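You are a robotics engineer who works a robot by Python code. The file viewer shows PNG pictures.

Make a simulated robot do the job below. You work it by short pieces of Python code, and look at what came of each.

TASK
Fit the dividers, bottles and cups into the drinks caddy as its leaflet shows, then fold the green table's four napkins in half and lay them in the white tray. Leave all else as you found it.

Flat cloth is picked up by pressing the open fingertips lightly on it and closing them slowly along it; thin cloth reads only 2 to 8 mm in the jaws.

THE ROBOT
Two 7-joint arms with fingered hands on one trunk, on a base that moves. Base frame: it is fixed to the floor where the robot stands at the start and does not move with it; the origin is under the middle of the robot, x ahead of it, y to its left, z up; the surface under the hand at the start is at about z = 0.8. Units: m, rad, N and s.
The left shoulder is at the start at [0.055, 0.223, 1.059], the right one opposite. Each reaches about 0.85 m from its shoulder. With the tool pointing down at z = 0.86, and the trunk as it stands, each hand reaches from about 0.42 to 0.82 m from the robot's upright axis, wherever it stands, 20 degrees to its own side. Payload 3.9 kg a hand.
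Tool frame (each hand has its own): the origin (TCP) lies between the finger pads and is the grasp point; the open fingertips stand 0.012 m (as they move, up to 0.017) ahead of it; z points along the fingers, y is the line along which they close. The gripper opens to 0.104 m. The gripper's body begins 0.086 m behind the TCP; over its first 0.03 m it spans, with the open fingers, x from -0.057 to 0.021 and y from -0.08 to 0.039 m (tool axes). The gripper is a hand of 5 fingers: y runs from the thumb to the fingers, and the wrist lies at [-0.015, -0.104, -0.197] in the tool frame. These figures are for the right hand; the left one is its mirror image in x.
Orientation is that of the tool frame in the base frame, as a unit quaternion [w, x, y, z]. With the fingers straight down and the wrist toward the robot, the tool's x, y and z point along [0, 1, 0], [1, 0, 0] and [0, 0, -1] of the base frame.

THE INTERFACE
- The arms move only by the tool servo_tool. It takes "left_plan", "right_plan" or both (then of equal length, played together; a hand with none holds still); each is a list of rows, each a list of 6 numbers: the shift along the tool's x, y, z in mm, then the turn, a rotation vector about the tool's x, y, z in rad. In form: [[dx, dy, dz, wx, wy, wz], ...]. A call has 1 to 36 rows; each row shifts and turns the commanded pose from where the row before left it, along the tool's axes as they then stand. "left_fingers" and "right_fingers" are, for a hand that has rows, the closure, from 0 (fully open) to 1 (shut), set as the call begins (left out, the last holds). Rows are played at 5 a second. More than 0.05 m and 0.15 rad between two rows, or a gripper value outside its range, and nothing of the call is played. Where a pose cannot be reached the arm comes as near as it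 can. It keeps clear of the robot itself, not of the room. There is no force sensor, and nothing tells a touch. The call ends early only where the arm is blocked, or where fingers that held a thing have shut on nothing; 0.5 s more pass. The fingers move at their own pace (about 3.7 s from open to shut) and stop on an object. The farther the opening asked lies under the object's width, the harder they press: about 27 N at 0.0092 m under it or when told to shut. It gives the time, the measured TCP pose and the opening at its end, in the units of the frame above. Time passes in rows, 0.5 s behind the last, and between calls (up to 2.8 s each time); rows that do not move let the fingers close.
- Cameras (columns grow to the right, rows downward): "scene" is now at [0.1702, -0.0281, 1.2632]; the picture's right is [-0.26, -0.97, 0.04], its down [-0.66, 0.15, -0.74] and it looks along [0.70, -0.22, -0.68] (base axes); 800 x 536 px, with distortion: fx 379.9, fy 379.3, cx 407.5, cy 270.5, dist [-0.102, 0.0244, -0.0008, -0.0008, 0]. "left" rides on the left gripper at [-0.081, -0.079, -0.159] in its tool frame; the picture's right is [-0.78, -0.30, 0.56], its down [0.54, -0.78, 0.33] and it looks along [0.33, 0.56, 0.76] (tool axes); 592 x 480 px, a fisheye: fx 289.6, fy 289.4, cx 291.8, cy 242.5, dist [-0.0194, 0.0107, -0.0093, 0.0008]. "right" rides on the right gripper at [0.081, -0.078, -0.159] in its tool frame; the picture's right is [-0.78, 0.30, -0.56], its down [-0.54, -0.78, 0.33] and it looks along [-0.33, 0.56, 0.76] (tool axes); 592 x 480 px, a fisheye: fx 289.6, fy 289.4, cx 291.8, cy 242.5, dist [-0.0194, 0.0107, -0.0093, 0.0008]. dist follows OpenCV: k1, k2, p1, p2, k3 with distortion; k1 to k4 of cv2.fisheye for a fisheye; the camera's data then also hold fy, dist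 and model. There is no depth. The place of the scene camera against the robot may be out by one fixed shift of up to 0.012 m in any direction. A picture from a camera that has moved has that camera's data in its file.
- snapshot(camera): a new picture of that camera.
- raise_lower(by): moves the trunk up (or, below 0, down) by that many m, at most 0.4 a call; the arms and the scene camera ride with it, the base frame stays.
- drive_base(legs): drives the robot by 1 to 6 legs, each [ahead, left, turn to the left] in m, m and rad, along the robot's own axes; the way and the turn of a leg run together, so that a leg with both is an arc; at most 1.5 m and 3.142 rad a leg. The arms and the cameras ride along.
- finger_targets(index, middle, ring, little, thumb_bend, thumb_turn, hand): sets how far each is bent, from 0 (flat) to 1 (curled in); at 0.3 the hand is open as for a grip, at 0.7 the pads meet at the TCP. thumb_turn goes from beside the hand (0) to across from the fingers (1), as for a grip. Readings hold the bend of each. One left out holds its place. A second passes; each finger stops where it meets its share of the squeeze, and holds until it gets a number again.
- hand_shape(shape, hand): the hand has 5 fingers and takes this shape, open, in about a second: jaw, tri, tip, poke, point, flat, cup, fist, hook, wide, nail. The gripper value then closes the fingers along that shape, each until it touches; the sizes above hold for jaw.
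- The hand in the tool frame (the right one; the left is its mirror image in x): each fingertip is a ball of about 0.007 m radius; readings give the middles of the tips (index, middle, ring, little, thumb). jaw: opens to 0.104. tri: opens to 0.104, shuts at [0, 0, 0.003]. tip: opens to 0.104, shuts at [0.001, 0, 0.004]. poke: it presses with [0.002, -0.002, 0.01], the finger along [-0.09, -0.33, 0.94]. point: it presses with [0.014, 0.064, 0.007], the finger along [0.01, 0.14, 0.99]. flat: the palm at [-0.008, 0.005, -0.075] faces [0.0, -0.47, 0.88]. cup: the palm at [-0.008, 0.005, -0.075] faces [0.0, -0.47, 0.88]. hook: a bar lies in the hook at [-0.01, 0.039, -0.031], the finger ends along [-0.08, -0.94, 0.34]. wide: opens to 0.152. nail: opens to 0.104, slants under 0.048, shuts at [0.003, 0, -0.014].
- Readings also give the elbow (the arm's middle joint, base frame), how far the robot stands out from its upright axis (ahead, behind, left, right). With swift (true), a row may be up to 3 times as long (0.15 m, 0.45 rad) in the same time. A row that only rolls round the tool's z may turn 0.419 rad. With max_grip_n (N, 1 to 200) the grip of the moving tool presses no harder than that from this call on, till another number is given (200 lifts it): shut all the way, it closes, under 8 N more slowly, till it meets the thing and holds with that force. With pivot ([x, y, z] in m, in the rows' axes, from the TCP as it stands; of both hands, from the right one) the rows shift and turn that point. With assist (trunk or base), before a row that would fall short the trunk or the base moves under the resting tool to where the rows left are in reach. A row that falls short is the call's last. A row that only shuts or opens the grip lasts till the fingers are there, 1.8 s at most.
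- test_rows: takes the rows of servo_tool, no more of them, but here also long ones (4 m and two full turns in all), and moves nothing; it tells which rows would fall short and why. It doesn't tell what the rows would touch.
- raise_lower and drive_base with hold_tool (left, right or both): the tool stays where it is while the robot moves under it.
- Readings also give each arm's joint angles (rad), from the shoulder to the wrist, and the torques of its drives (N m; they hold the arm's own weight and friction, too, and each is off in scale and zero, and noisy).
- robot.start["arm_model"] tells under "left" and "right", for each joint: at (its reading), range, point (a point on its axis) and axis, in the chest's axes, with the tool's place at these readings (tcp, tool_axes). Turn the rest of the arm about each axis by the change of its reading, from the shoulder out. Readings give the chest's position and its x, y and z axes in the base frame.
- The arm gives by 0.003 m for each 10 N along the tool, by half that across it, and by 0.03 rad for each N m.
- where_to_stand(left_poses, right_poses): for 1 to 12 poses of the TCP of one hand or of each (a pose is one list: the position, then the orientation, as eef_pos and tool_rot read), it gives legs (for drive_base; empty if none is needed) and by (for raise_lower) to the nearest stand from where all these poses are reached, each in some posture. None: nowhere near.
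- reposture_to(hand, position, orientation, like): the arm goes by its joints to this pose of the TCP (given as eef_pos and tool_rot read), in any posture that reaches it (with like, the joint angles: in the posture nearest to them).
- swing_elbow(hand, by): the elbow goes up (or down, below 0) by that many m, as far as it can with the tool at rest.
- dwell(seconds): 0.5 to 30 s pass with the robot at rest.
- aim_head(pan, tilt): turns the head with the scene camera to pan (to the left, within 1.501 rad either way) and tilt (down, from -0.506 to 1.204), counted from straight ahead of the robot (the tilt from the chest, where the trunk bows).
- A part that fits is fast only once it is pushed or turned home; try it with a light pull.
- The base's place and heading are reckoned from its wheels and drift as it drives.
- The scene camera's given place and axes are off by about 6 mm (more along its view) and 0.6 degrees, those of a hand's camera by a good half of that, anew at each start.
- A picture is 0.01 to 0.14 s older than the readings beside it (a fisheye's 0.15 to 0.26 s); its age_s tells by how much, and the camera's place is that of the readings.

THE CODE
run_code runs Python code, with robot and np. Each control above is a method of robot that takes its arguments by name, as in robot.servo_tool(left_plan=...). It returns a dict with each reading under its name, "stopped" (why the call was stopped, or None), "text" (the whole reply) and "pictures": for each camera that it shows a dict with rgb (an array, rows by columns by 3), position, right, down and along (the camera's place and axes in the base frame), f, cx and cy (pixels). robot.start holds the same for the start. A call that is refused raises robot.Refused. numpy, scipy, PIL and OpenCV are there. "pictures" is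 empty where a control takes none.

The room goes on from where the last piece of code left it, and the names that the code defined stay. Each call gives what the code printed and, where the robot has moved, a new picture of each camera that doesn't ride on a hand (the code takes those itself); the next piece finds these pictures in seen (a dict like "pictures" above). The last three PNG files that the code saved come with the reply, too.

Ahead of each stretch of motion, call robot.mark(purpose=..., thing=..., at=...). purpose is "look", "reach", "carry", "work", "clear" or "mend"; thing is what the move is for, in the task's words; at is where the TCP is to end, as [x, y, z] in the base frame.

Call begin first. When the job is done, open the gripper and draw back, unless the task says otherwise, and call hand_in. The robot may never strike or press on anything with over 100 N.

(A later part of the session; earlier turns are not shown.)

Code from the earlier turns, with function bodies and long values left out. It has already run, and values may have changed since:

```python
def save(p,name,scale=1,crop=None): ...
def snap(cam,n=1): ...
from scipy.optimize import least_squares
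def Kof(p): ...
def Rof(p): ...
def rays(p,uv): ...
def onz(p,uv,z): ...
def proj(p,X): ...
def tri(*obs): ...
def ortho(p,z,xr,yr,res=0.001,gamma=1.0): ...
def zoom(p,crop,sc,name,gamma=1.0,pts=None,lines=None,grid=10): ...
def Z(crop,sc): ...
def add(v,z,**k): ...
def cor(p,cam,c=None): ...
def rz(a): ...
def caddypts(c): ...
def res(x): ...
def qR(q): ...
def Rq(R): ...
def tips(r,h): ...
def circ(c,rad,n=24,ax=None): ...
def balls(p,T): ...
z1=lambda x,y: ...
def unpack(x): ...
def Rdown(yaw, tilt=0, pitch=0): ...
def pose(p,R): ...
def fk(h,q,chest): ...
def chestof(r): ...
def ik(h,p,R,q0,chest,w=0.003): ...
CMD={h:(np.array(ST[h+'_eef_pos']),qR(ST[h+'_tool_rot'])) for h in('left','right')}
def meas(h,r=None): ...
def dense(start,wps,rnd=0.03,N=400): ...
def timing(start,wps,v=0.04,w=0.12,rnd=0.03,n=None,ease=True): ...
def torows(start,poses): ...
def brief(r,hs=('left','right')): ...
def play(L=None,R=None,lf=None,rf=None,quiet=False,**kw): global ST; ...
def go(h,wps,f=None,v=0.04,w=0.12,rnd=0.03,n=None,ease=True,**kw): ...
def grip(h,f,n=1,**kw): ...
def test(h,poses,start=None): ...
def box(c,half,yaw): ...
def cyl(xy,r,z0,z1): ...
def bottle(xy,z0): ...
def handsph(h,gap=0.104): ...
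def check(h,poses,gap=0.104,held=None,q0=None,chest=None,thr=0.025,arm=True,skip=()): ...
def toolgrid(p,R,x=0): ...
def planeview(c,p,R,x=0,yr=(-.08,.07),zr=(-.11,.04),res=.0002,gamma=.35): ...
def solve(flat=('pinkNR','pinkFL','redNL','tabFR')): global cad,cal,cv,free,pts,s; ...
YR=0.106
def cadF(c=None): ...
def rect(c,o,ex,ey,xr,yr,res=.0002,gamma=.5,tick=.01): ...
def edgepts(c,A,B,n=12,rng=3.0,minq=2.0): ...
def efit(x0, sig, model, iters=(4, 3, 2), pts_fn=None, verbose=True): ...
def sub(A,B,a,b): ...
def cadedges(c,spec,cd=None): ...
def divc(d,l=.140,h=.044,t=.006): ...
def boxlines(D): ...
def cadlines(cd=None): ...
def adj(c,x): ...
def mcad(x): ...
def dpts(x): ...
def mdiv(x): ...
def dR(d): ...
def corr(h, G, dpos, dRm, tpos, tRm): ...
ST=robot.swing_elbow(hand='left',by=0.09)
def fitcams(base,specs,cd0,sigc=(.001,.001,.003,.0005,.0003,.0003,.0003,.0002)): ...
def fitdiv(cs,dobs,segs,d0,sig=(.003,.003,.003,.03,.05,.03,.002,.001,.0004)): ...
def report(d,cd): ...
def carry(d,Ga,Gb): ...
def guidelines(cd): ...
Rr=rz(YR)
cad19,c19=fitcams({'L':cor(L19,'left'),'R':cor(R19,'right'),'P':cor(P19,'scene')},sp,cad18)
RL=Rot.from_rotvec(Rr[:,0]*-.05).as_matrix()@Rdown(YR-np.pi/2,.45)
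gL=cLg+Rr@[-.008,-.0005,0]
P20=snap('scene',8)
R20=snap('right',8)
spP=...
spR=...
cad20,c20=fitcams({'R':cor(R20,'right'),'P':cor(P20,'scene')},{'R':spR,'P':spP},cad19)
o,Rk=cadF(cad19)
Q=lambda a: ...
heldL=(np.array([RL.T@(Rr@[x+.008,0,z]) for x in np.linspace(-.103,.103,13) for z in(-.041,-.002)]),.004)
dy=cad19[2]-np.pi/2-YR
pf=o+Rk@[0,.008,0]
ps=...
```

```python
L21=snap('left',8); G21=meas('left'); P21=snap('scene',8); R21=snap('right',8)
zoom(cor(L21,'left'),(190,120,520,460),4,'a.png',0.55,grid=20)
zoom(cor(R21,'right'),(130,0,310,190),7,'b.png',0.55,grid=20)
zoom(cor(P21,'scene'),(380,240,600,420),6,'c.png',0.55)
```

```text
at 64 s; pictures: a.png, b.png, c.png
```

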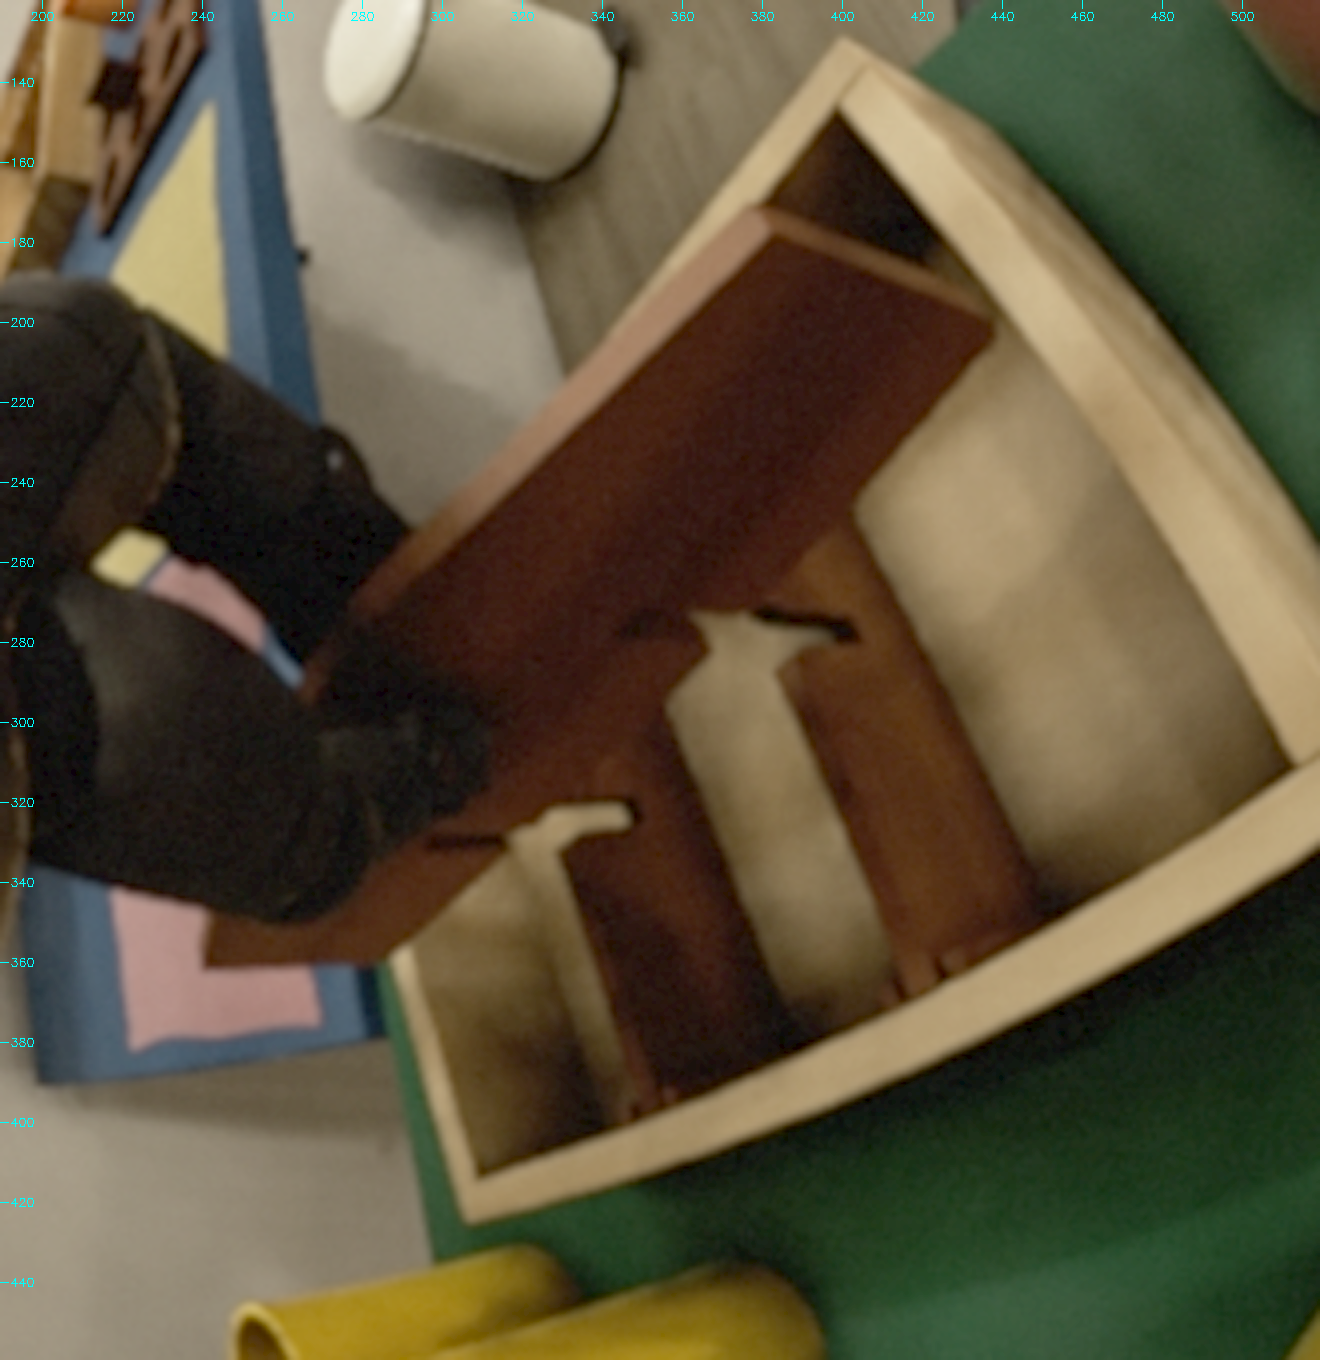

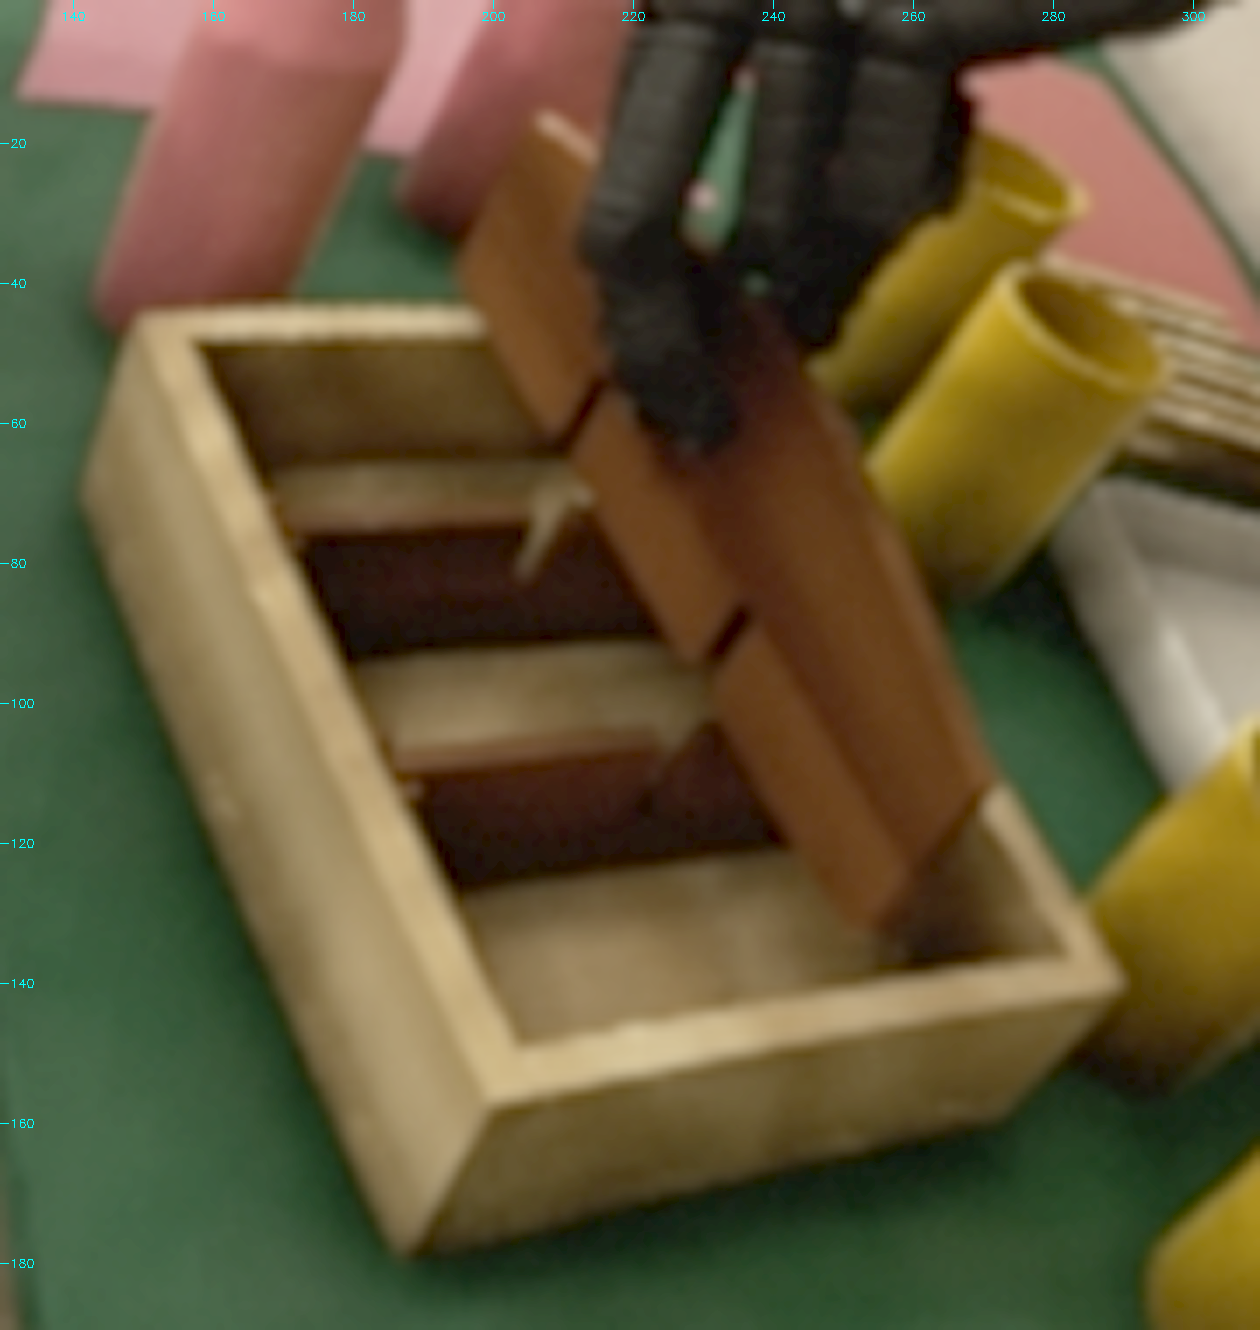

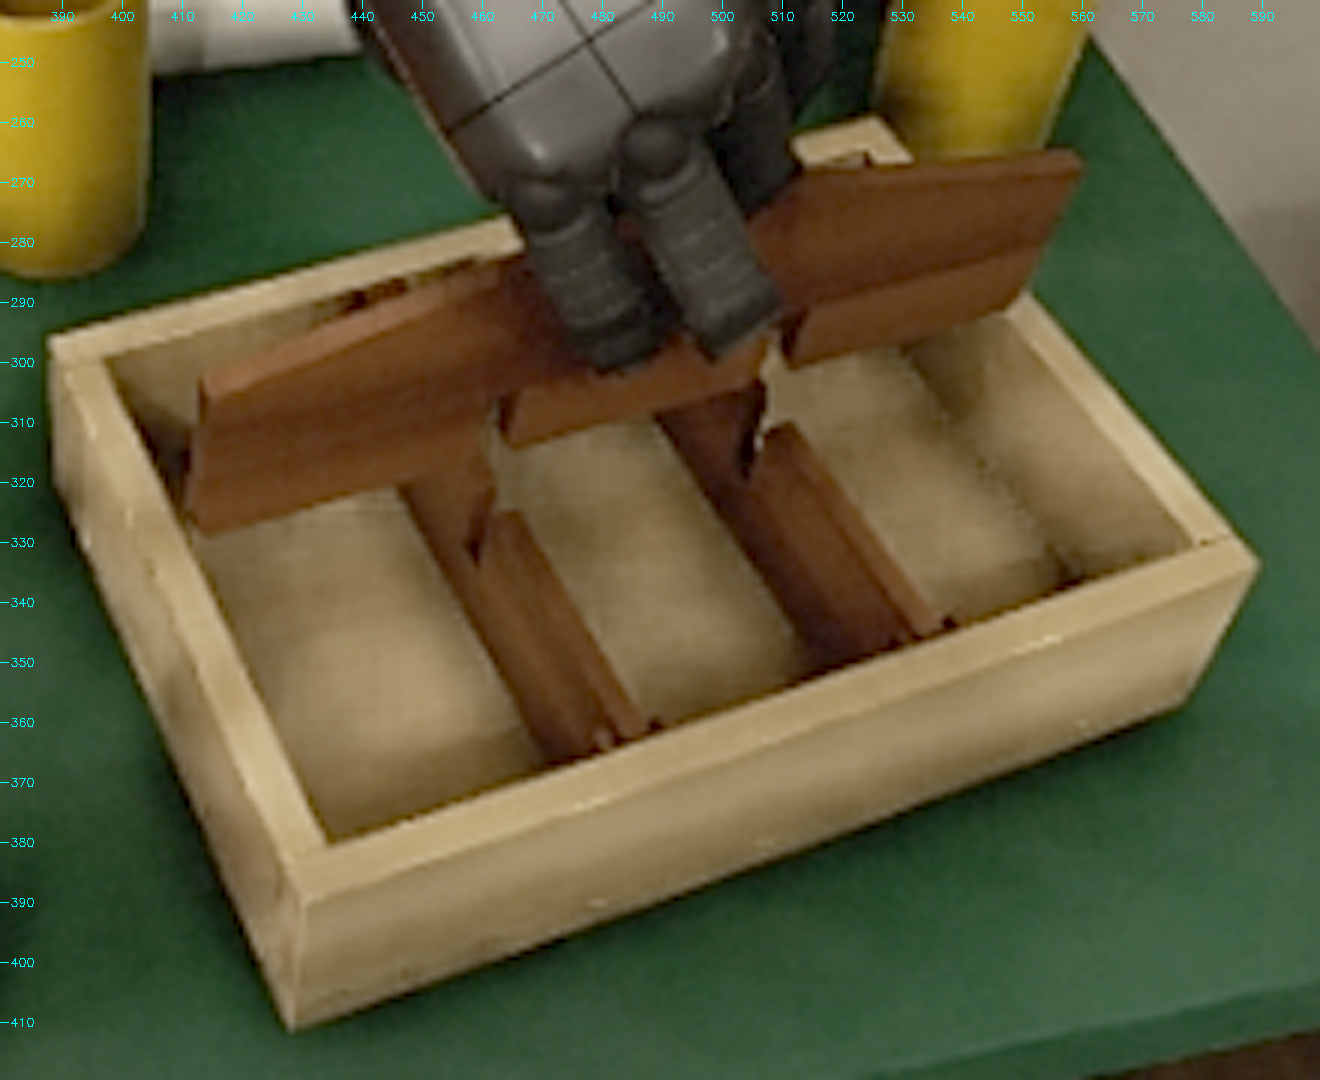

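```python
spL={'L':[('oNL','oFL',.05,.9,10),('iNL','iFL',.03,.95,12),('oFL','oFR',.08,.97,14),('iFL','iFR',.03,.97,14),('oNL','oNR',.02,.2,4),('iNL','iNR',.02,.08,3),('oFR','oNR',.03,.4,5),('iFR','iNR',.03,.4,5),('bNL','bFL',.05,.7,8)],
'R':[('iNR','iNL',.03,.97,14),('oNR','oFR',.03,.97,8),('iNR','iFR',.03,.97,10),('bNR','bNL',.05,.95,10),('bNR','bFR',.05,.95,8),('oFR','oFL',.02,.2,4),('iFR','iFL',.03,.2,4),('oNL','oFL',.05,.5,6),('iNL','iFL',.03,.5,6)],
'P':[('iNR','iNL',.03,.97,14),('oNR','oFR',.03,.5,8),('iNR','iFR',.03,.5,8),('bNR','bNL',.05,.95,10),('oFR','oFL',.55,.97,8),('iFR','iFL',.8,.97,4),('bNL','bFL',.1,.9,8),('iNL','iFL',.03,.97,10)]}
cad21,c21=fitcams({'L':cor(L21,'left'),'R':cor(R21,'right'),'P':cor(P21,'scene')},spL,cad20)
zL=Z((190,120),4);zR=Z((130,0),7);zP=Z((380,240),6)
dobs=[('L','ntr',zL(760,203)),('L','ntl',zL(775,238)),('L','nbr',zL(988,310)),('L','nbl',zL(997,335)),('L','ftl',zL(202,966)),('L','fbl',zL(383,962)),('R','ntr',zR(532,122)),('R','nbr',zR(458,262)),('R','ftr',zR(972,795)),('R','ftl',zR(1000,783)),('R','fbr',zR(855,928)),('P','ntr',zP(212,398)),('P','ntl',zP(204,376)),('P','nbr',zP(205,536)),('P','ftr',zP(1083,170)),('P','ftl',zP(1072,151)),('P','fbr',zP(1010,308))]
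segsL=[('L','nbl','fbl',.03,.14,5),('L','nbl','fbl',.72,.95,5),('L','ntr','nbr',.1,.8,5),('L','ftl','fbl',.1,.9,5),('R','nbr','fbr',.08,.28,5),('R','nbr','fbr',.88,.97,3),('P','nbr','fbr',.03,.2,5),('P','nbr','fbr',.38,.48,3),('P','nbr','fbr',.72,.95,5),('P','ftr','fbr',.1,.8,5)]
o,Rk=cadF(cad21)
d0=np.r_[o+Rk@[0,0,.092],cad21[2]-np.pi/2,0,0,.214,.045,.006]
d21=fitdiv(c21,dobs,segsL,d0,(.005,.005,.005,.1,.1,.08,.002,.001,.0003)); D=report(d21,cad21)
zoom(c21['L'],(190,120,520,460),4,'a.png',0.55,grid=20,lines=boxlines(D)+cadlines(cad21))
```

```text
n 213 rms 0.52
caddy [ 0.4999 -0.1314  0.3035  0.802   0.055   0.1629  0.2368  0.0103] 
 [[ 0.0003 -0.0003  0.0003 -0.0004 -0.0007  0.0012]
 [-0.0005  0.     -0.0001  0.0004  0.0005 -0.0016]
 [-0.0003 -0.0027  0.     -0.0042 -0.0021  0.0005]]
n 76 rms 1.17
[ 0.4999 -0.1299  0.8957 -1.2334  0.0603  0.056   0.2197  0.0464  0.0061] 
 [0.0001 0.0002 0.0003 0.0012 0.0068 0.0021 0.0004 0.0004 0.0002] 
 [-2.   0.3 -0.1 -0.6 -0.9 -3.5  2.5 -2.5  2.8  0.9  0.4  0.1  0.6 -1.4  0.8 -0.7 -0.4  4.5 -0.8  5.7 -0.3  4.6  0.2  1.8 -0.5  1.7 -1.7  1.4  0.2 -0.4 -0.6
 -0.2  1.3 -1.4]
nb [ -2.1 112.4  76.7]
fb [   5.7 -106.8   64.4]
nt [ -4.8 109.7 122.9]
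ft [   3.  -109.5  110.7]
at 64 s; pictures: a.png
```

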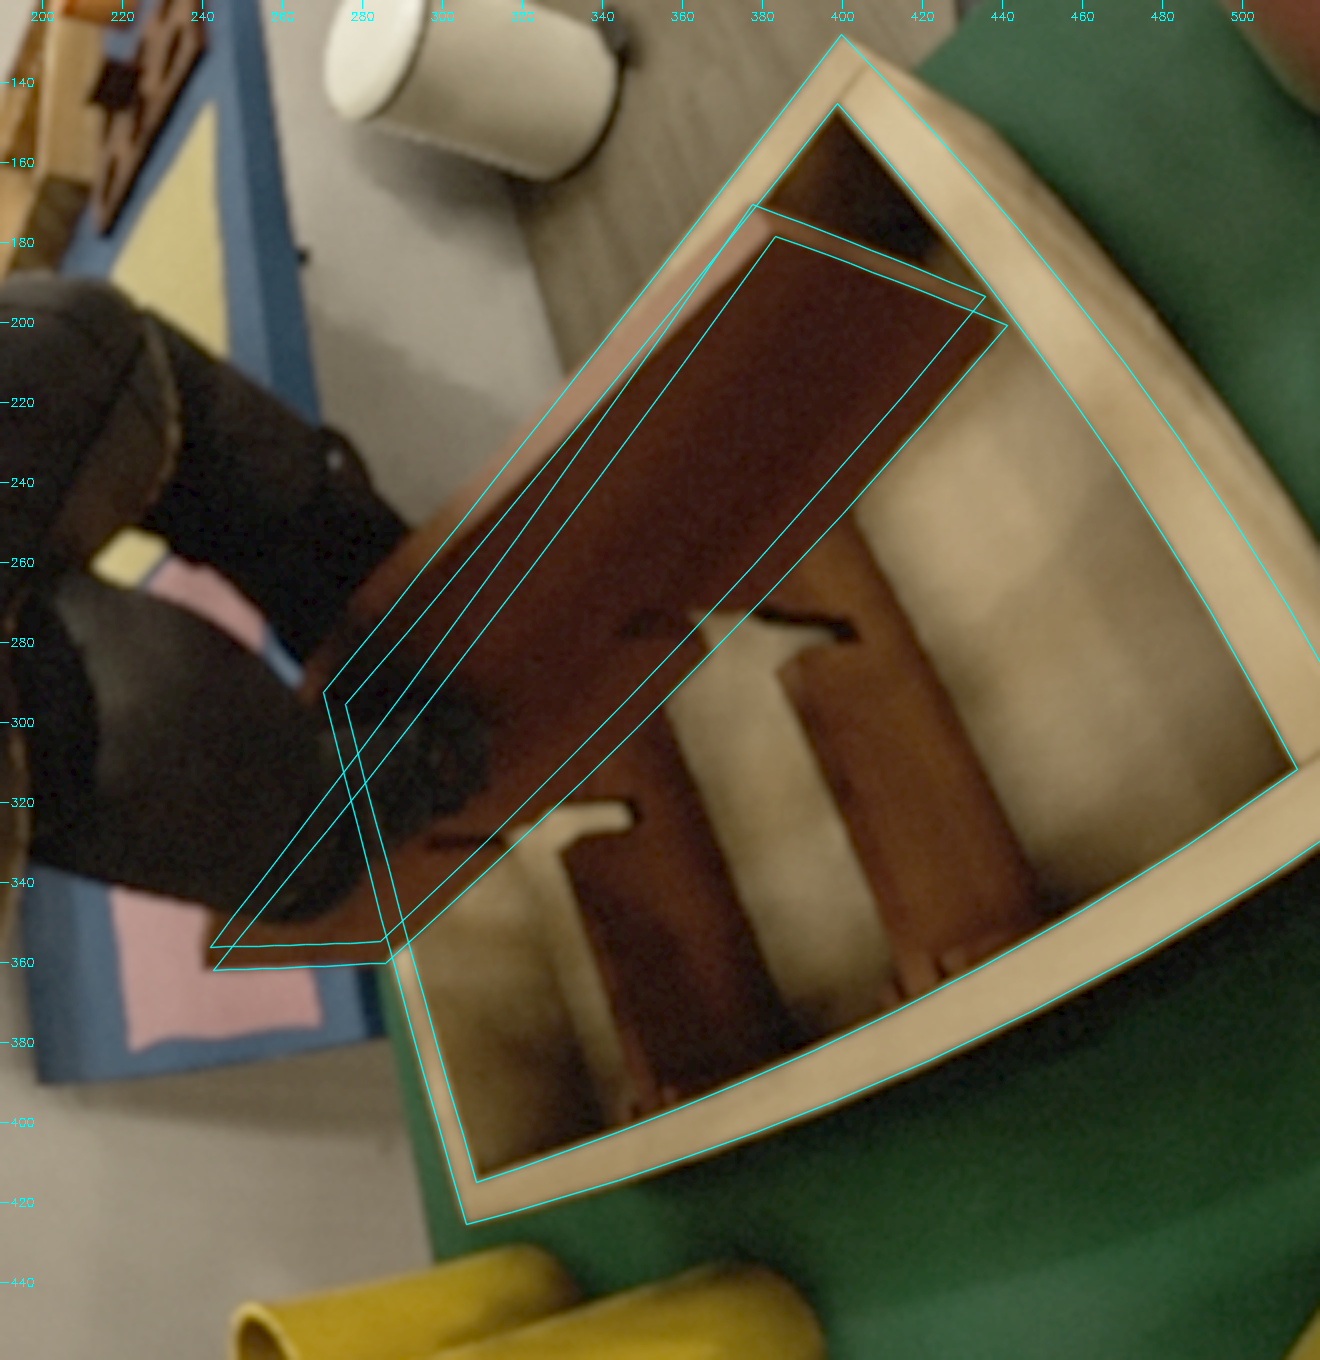

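```python
def divT(x):
    R=dR(x); l,h,t,lb=x[6:10]
    D={a+b+c:x[:3]+R@[sx*(l if b=='t' else lb)/2,sy*t/2,sz*h/2] for a,sx in(('n',-1),('f',1)) for b,sz in(('t',1),('b',-1)) for c,sy in(('l',1),('r',-1))}
    return D
def fitT(cs,dobs,segs,d0,sig):
    def dpts(x): D=divT(x); return np.concatenate([(proj(cs[k],D[n])[0]-u)/.7 for k,n,u in dobs]) if dobs else np.zeros(0)
    def m(x): D=divT(x); return [(cs[k],*sub(D[a],D[b],t0,t1),n) for k,a,b,t0,t1,n in segs]
    so=least_squares(lambda x:np.r_[dpts(x),(x-d0)/np.array(sig)],d0,loss='soft_l1')
    d,sd=efit(so.x,sig,m,(2.5,2),dpts); print(d,'\n',sd,'\n',np.round(dpts(d)*.7,1)); return d
def repT(d,cd):
    o,Rk=cadF(cd); D=divT(d)
    for k in('nb','fb','nt','ft'): print(k,np.round(Rk.T@((D[k+'l']+D[k+'r'])/2-o)*1000,1))
    return D
d21=fitT(c21,dobs,segsL,np.r_[d21[:6],.215,.045,.006,.21],(.005,.005,.005,.05,.1,.05,.003,.001,.0003,.005)); D=repT(d21,cad21)
def notchlines(x):
    R=dR(x); return [[x[:3]+R@[s*.037-.0035,y,-x[7]/2],x[:3]+R@[s*.037-.0035,y,0],x[:3]+R@[s*.037+.0035,y,0],x[:3]+R@[s*.037+.0035,y,-x[7]/2]] for s in(-1,1) for y in(-.003,.003)]
def shortnotch(cd):
    o,Rk=cadF(cd); return [[o+Rk@[-.0035,y,.055],o+Rk@[-.0035,y,.0325],o+Rk@[.0035,y,.0325],o+Rk@[.0035,y,.055]] for y in(-.040,-.034,.034,.040)]
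zoom(c21['L'],(230,160,460,380),6,'a.png',0.55,grid=20,lines=boxlines(D)+notchlines(d21)+shortnotch(cad21))
zoom(c21['R'],(180,0,290,150),9,'b.png',0.55,grid=20,lines=boxlines(D)+notchlines(d21)+shortnotch(cad21))
zoom(c21['P'],(400,255,570,345),9,'c.png',0.55,lines=boxlines(D)+notchlines(d21)+shortnotch(cad21))
```

```text
n 75 rms 1.16
[ 0.5    -0.1299  0.8957 -1.2338  0.0572  0.0572  0.2204  0.0464  0.0061  0.219 ] 
 [0.0001 0.0002 0.0003 0.0012 0.007  0.0021 0.0006 0.0004 0.0002 0.0007] 
 [-1.7 -0.1  0.3 -0.9 -1.3 -3.1  2.1 -2.1  2.8  1.1  0.7 -0.1  0.7 -1.6  0.9 -0.6 -0.3  4.8 -0.7  5.9 -0.5  4.4 -0.1  1.7 -0.7  1.6 -1.5  1.3  0.3 -0.4 -0.5
 -0.2  1.1 -1.2]
nb [ -2.  112.1  76.8]
fb [   5.7 -106.5   64.3]
nt [ -4.6 110.  123.1]
ft [   3.1 -109.9  110.5]
at 64 s; pictures: a.png, b.png, c.png
```

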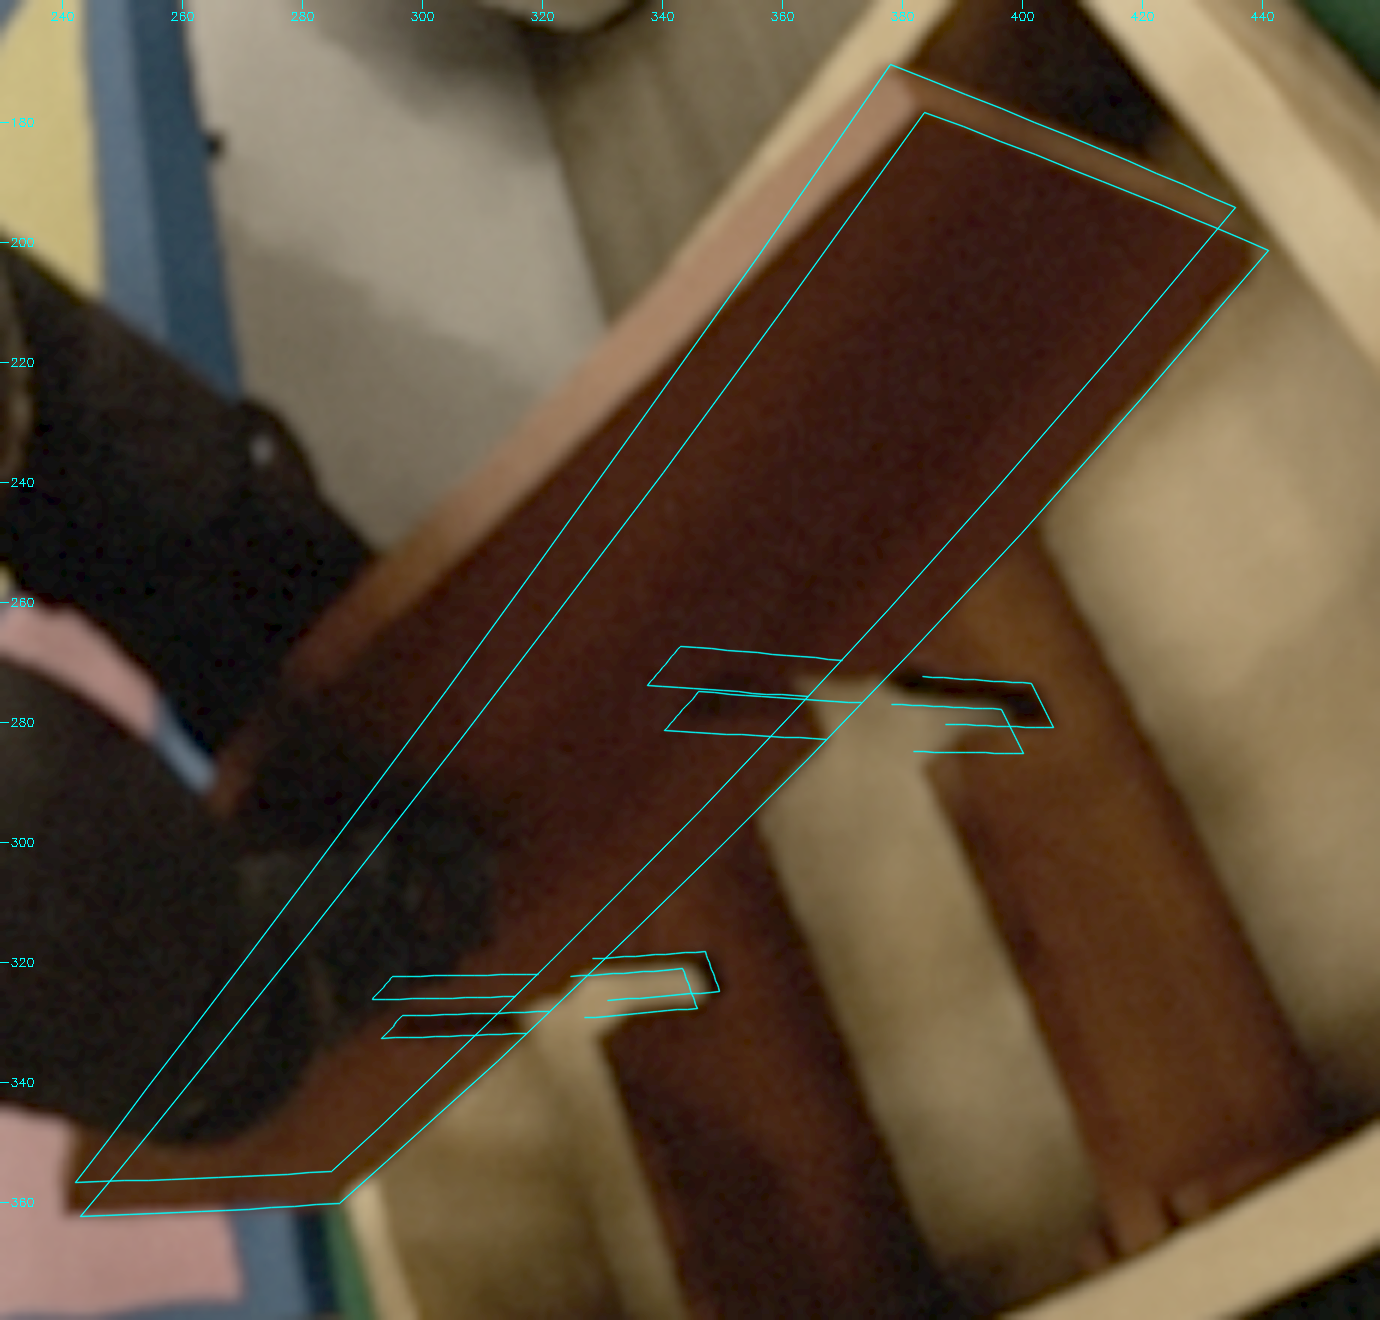

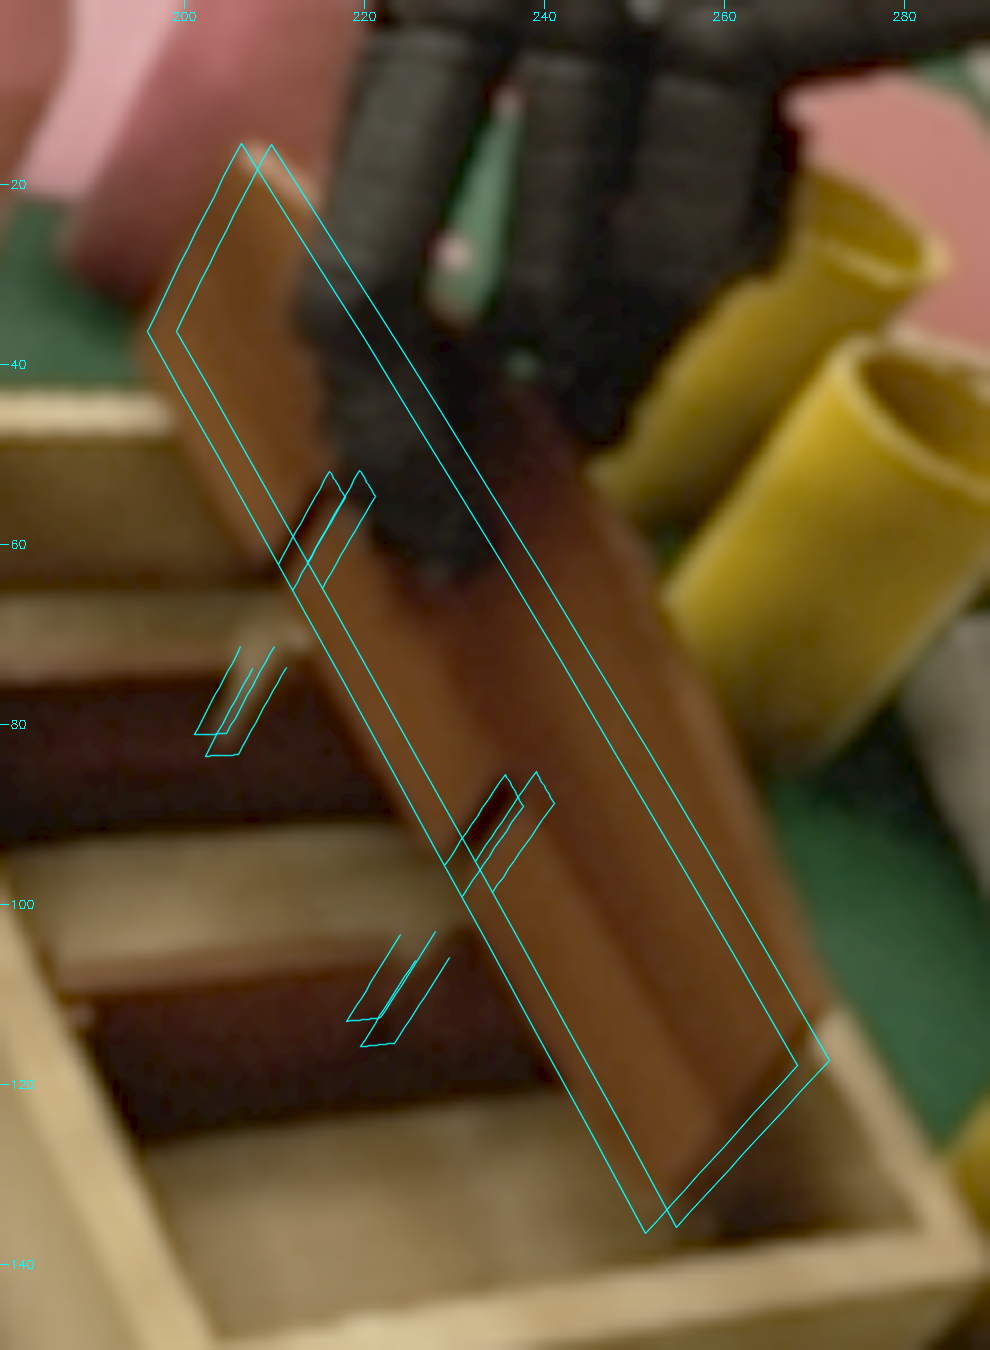

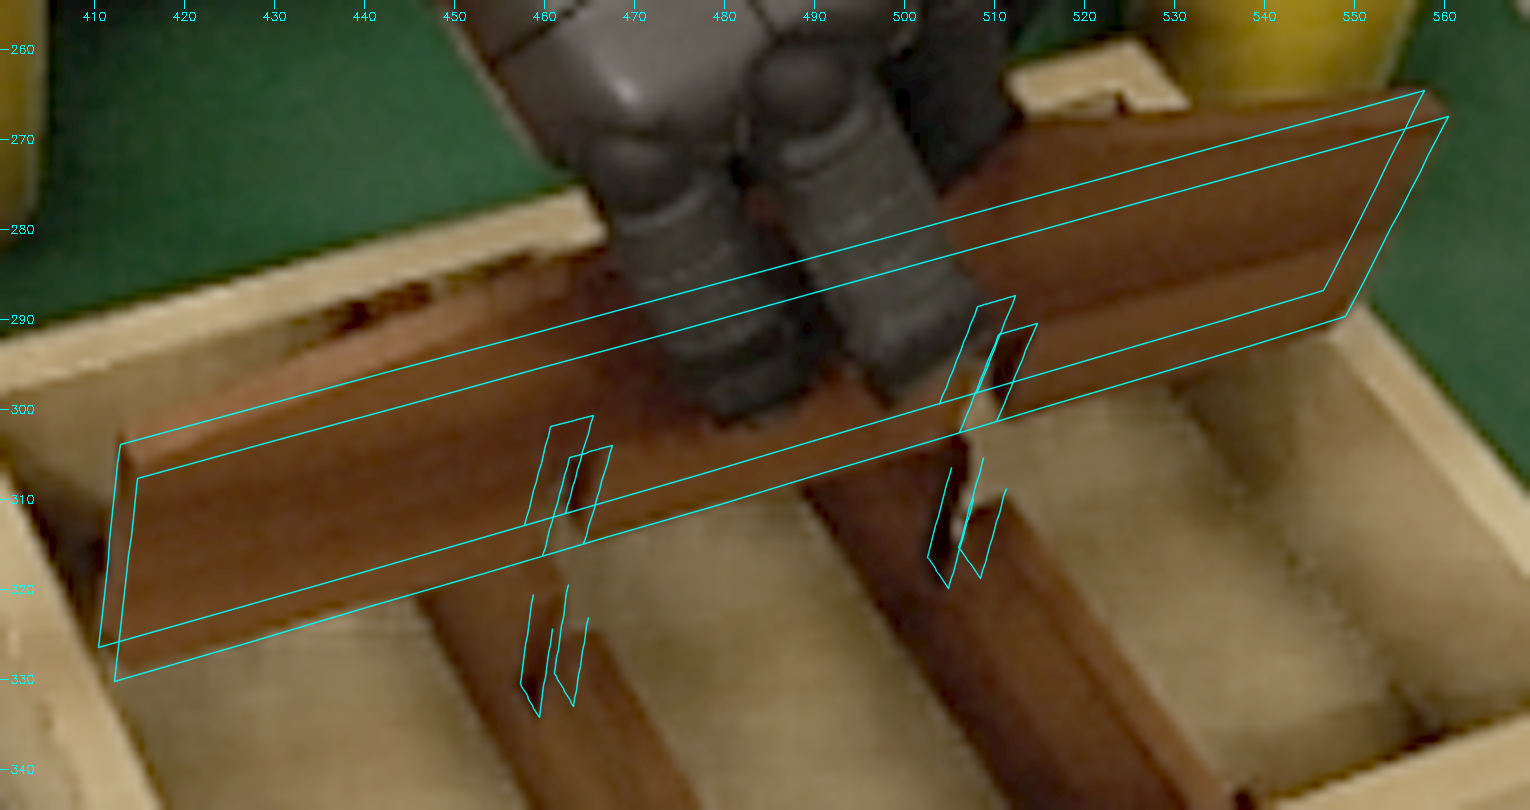

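```python
ex=[('L','n1',Z((230,160),6)(690,706)),('R','n1',Z((180,0),9)(333,490)),('P','n1',Z((400,255),9)(585,448)),('L','n2',Z((230,160),6)(392,1026)),('R','n2',Z((180,0),9)(503,785)),('P','n2',Z((400,255),9)(1018,330))]
for n in ('ntr','ntl','nbr','ftl','ftr','fbr','n1','n2'):
    ob=[(c21[k],np.array(u)) for k,m,u in dobs+ex if m==n]
    if len(ob)>1:
        X,e=tri(*ob); print(n,np.round(Rk.T@(X-o)*1000,1),e)
def f(x):
    D=divT(x); return np.r_[np.concatenate([(proj(c21[k],D[n])[0]-u)/.7 for k,n,u in dobs]),(x[6:]-[.2145,.045,.006,.212])/[.002,.001,.0002,.005]]
so=least_squares(f,d21); print(so.x,np.round(so.fun*.7,1)); D=repT(so.x,cad21); d21=so.x
zoom(c21['L'],(230,160,460,380),5,'a.png',0.55,grid=20,lines=boxlines(D)+notchlines(d21))
zoom(c21['R'],(180,0,290,150),7,'b.png',0.55,grid=20,lines=boxlines(D)+notchlines(d21)+cadlines(cad21))
zoom(c21['P'],(400,255,570,345),8,'c.png',0.55,lines=boxlines(D)+notchlines(d21)+cadlines(cad21))
```

```text
ntr [ -7.  109.4 121.8] [array([-0.1,  2.3]), array([ 0.9, -0.8]), array([0.1, 1.8])]
ntl [ -0.6 109.4 124.3] [array([-1.2,  1. ]), array([-0.5,  0.3])]
nbr [ -4.8 110.7  75.8] [array([-1.7, -0.8]), array([1.1, 0.2]), array([-0.7,  1.2])]
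ftl [   4.7 -105.9  115.6] [array([-0.9, -1.3]), array([-0.9,  1.4]), array([-1.2, -1.5])]
ftr [  -2.2 -106.1  114.8] [array([-1.1,  0.4]), array([-0.1, -1.1])]
fbr [   1.1 -102.1   67.7] [array([-1.5,  0.5]), array([-0.2, -1.4])]
n1 [-1.1 38.1 93.1] [array([-0.3, -3.1]), array([1.2, 0.6]), array([-0.3,  0.1])]
n2 [  0.7 -35.7  90.2] [array([ 0.1, -4.3]), array([1.9, 1.1]), array([-0.9, -0.5])]
[ 0.4995 -0.1284  0.8975 -1.2384  0.0645  0.04    0.2161  0.0468  0.006   0.2137] [-1.2  0.7  0.5 -0.3 -1.6 -0.1  1.5  0.7  0.2 -0.8 -0.8 -1.3  1.  -1.5  1.5  0.  -0.6  0.5 -1.   1.8 -0.7  0.9 -0.2  1.4 -0.8  1.4 -0.7  0.7 -0.9 -1.5 -1.7
 -1.2 -0.3 -2.1  0.6  1.3 -0.1  0.2]
nb [ -1.2 110.7  76.3]
fb [   5.2 -102.7   67.8]
nt [ -4.2 109.9 123.1]
ft [   2.3 -105.9  114.4]
at 64 s; pictures: a.png, b.png, c.png
```

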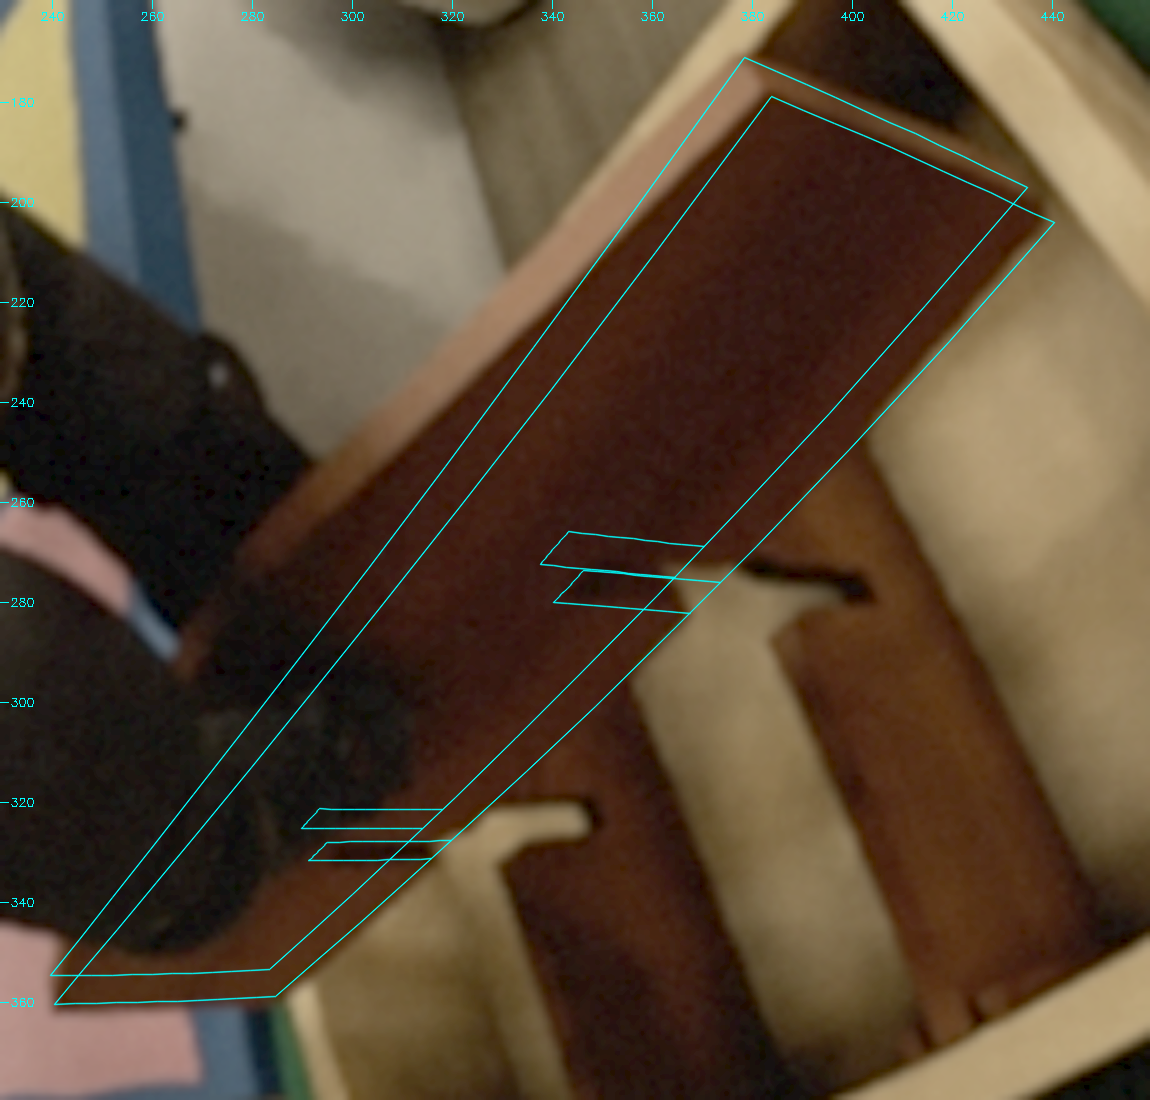

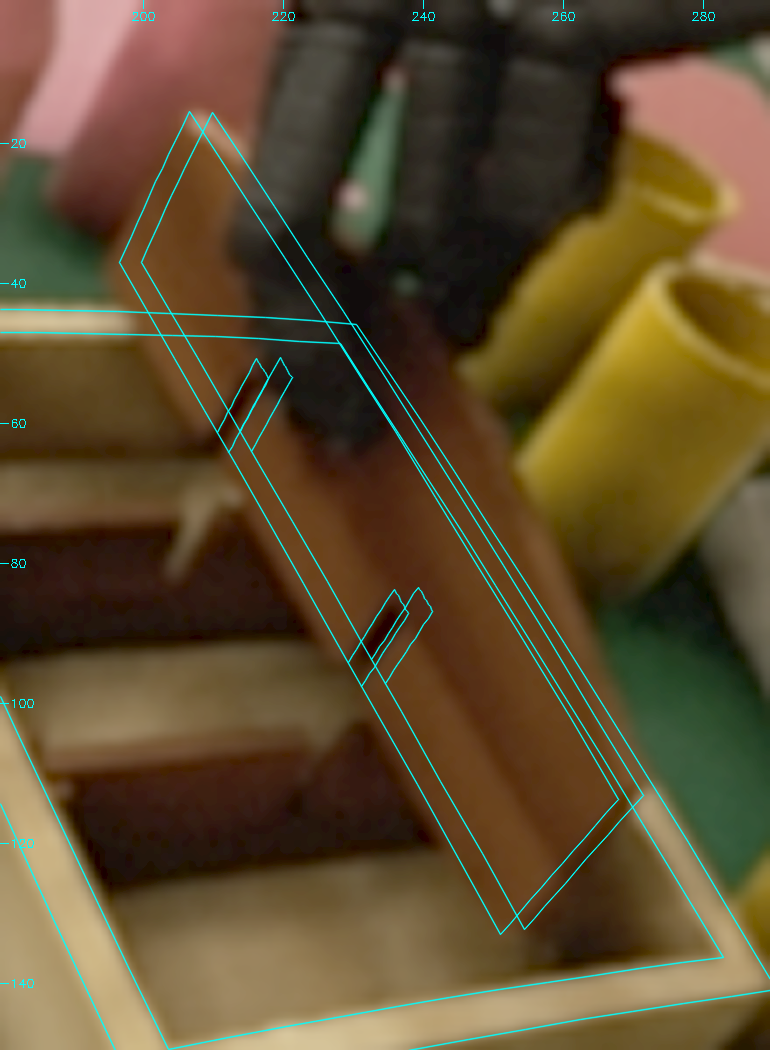

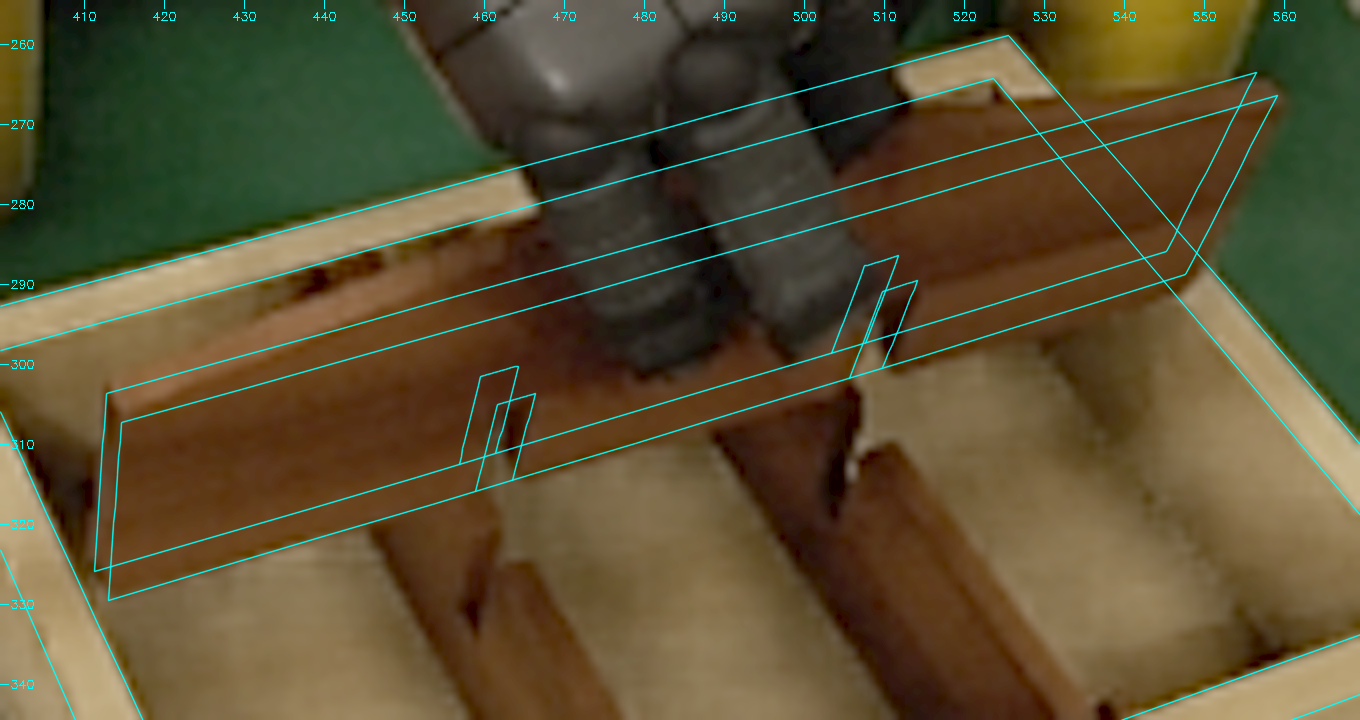

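```python
ST=robot.swing_elbow(hand='left',by=0.05)
d21b=d21.copy(); d21b[:3]+=Rk@[-.0004,-.0007,0]
Rt=rz(cad21[2]-np.pi/2)
tgt=o+Rk@[0,0,cad21[4]+.023+.003]
w=corr('left',G21,d21b[:3],dR(d21b),tgt,Rt)
ps=timing(CMD['left'],[w],v=.008,w=.04)
check('left',ps+[(w[0]-[0,0,.05],w[1])],.006,skip=('caddy',),thr=.04)
play(L=ps)
```

```text
left 5 rows; close: {('table', 'fing'): (0.0352, 4), ('table', 'thumb'): (0.0366, 4), ('b1', 'arm'): (0.0324, 4)} ik err 0.0000 q [ 1.72 -0.01 -1.73  0.84  2.57 -1.45 -2.29] elbow [0.3826 0.1967 1.0541]
left pos [ 0.4973 -0.1234  0.9025] err mm [-1.5  1.2  2.1] rot err [0.001 0.006 0.001] gap 0.0 elbow [0.382, 0.206, 1.067] 
   q [1.749, 0.009, -1.571, 0.871, 2.477, -1.525, -2.166] tq [19.21, -0.33, 3.79, 0.25, 0.8, -0.12, -0.17]
at 66 s; pictures: scene
```

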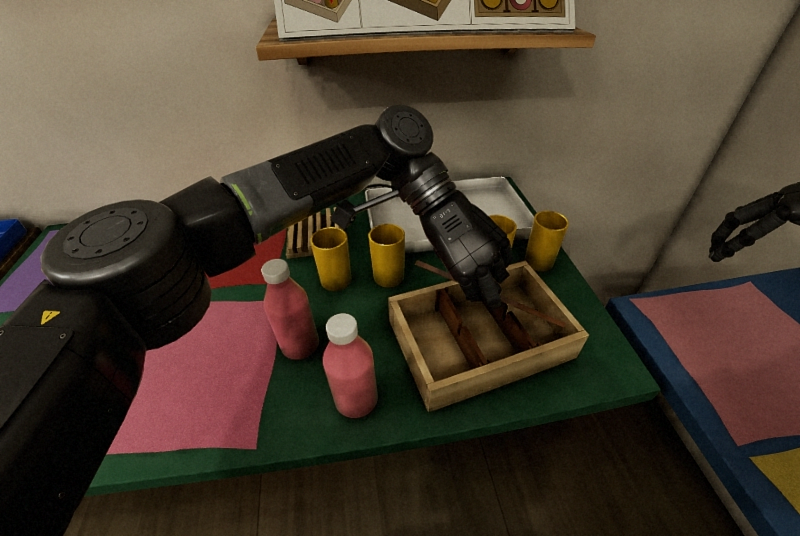

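```python
L22=snap('left',8); G22=meas('left'); P22=snap('scene',8); R22=snap('right',8)
cad22,c22=fitcams({'L':cor(L22,'left'),'R':cor(R22,'right'),'P':cor(P22,'scene')},spL,cad21)
dp=carry(d21b,G21,G22); D=repT(dp,cad22)
zoom(c22['L'],(230,160,460,380),6,'a.png',0.55,grid=20,pts=list(D.values()))
zoom(c22['R'],(180,10,290,160),9,'b.png',0.55,grid=20,pts=list(D.values()))
zoom(c22['P'],(395,260,565,350),9,'c.png',0.55,pts=list(D.values()))
```

```text
n 212 rms 0.54
caddy [ 0.5003 -0.1315  0.3038  0.8021  0.0552  0.1629  0.2368  0.01  ] 
 [[ 0.0004 -0.0002  0.     -0.0025  0.0014  0.0052]
 [-0.0005  0.0006 -0.0004  0.0014  0.0014 -0.0017]
 [-0.0001 -0.0019 -0.0002 -0.0025 -0.0021  0.0007]]
nb [ -1.  107.   58.3]
fb [   0.3 -106.7   58.7]
nt [ -0.8 108.2 105.1]
ft [   0.5 -107.8  105.5]
at 66 s; pictures: a.png, b.png, c.png
```

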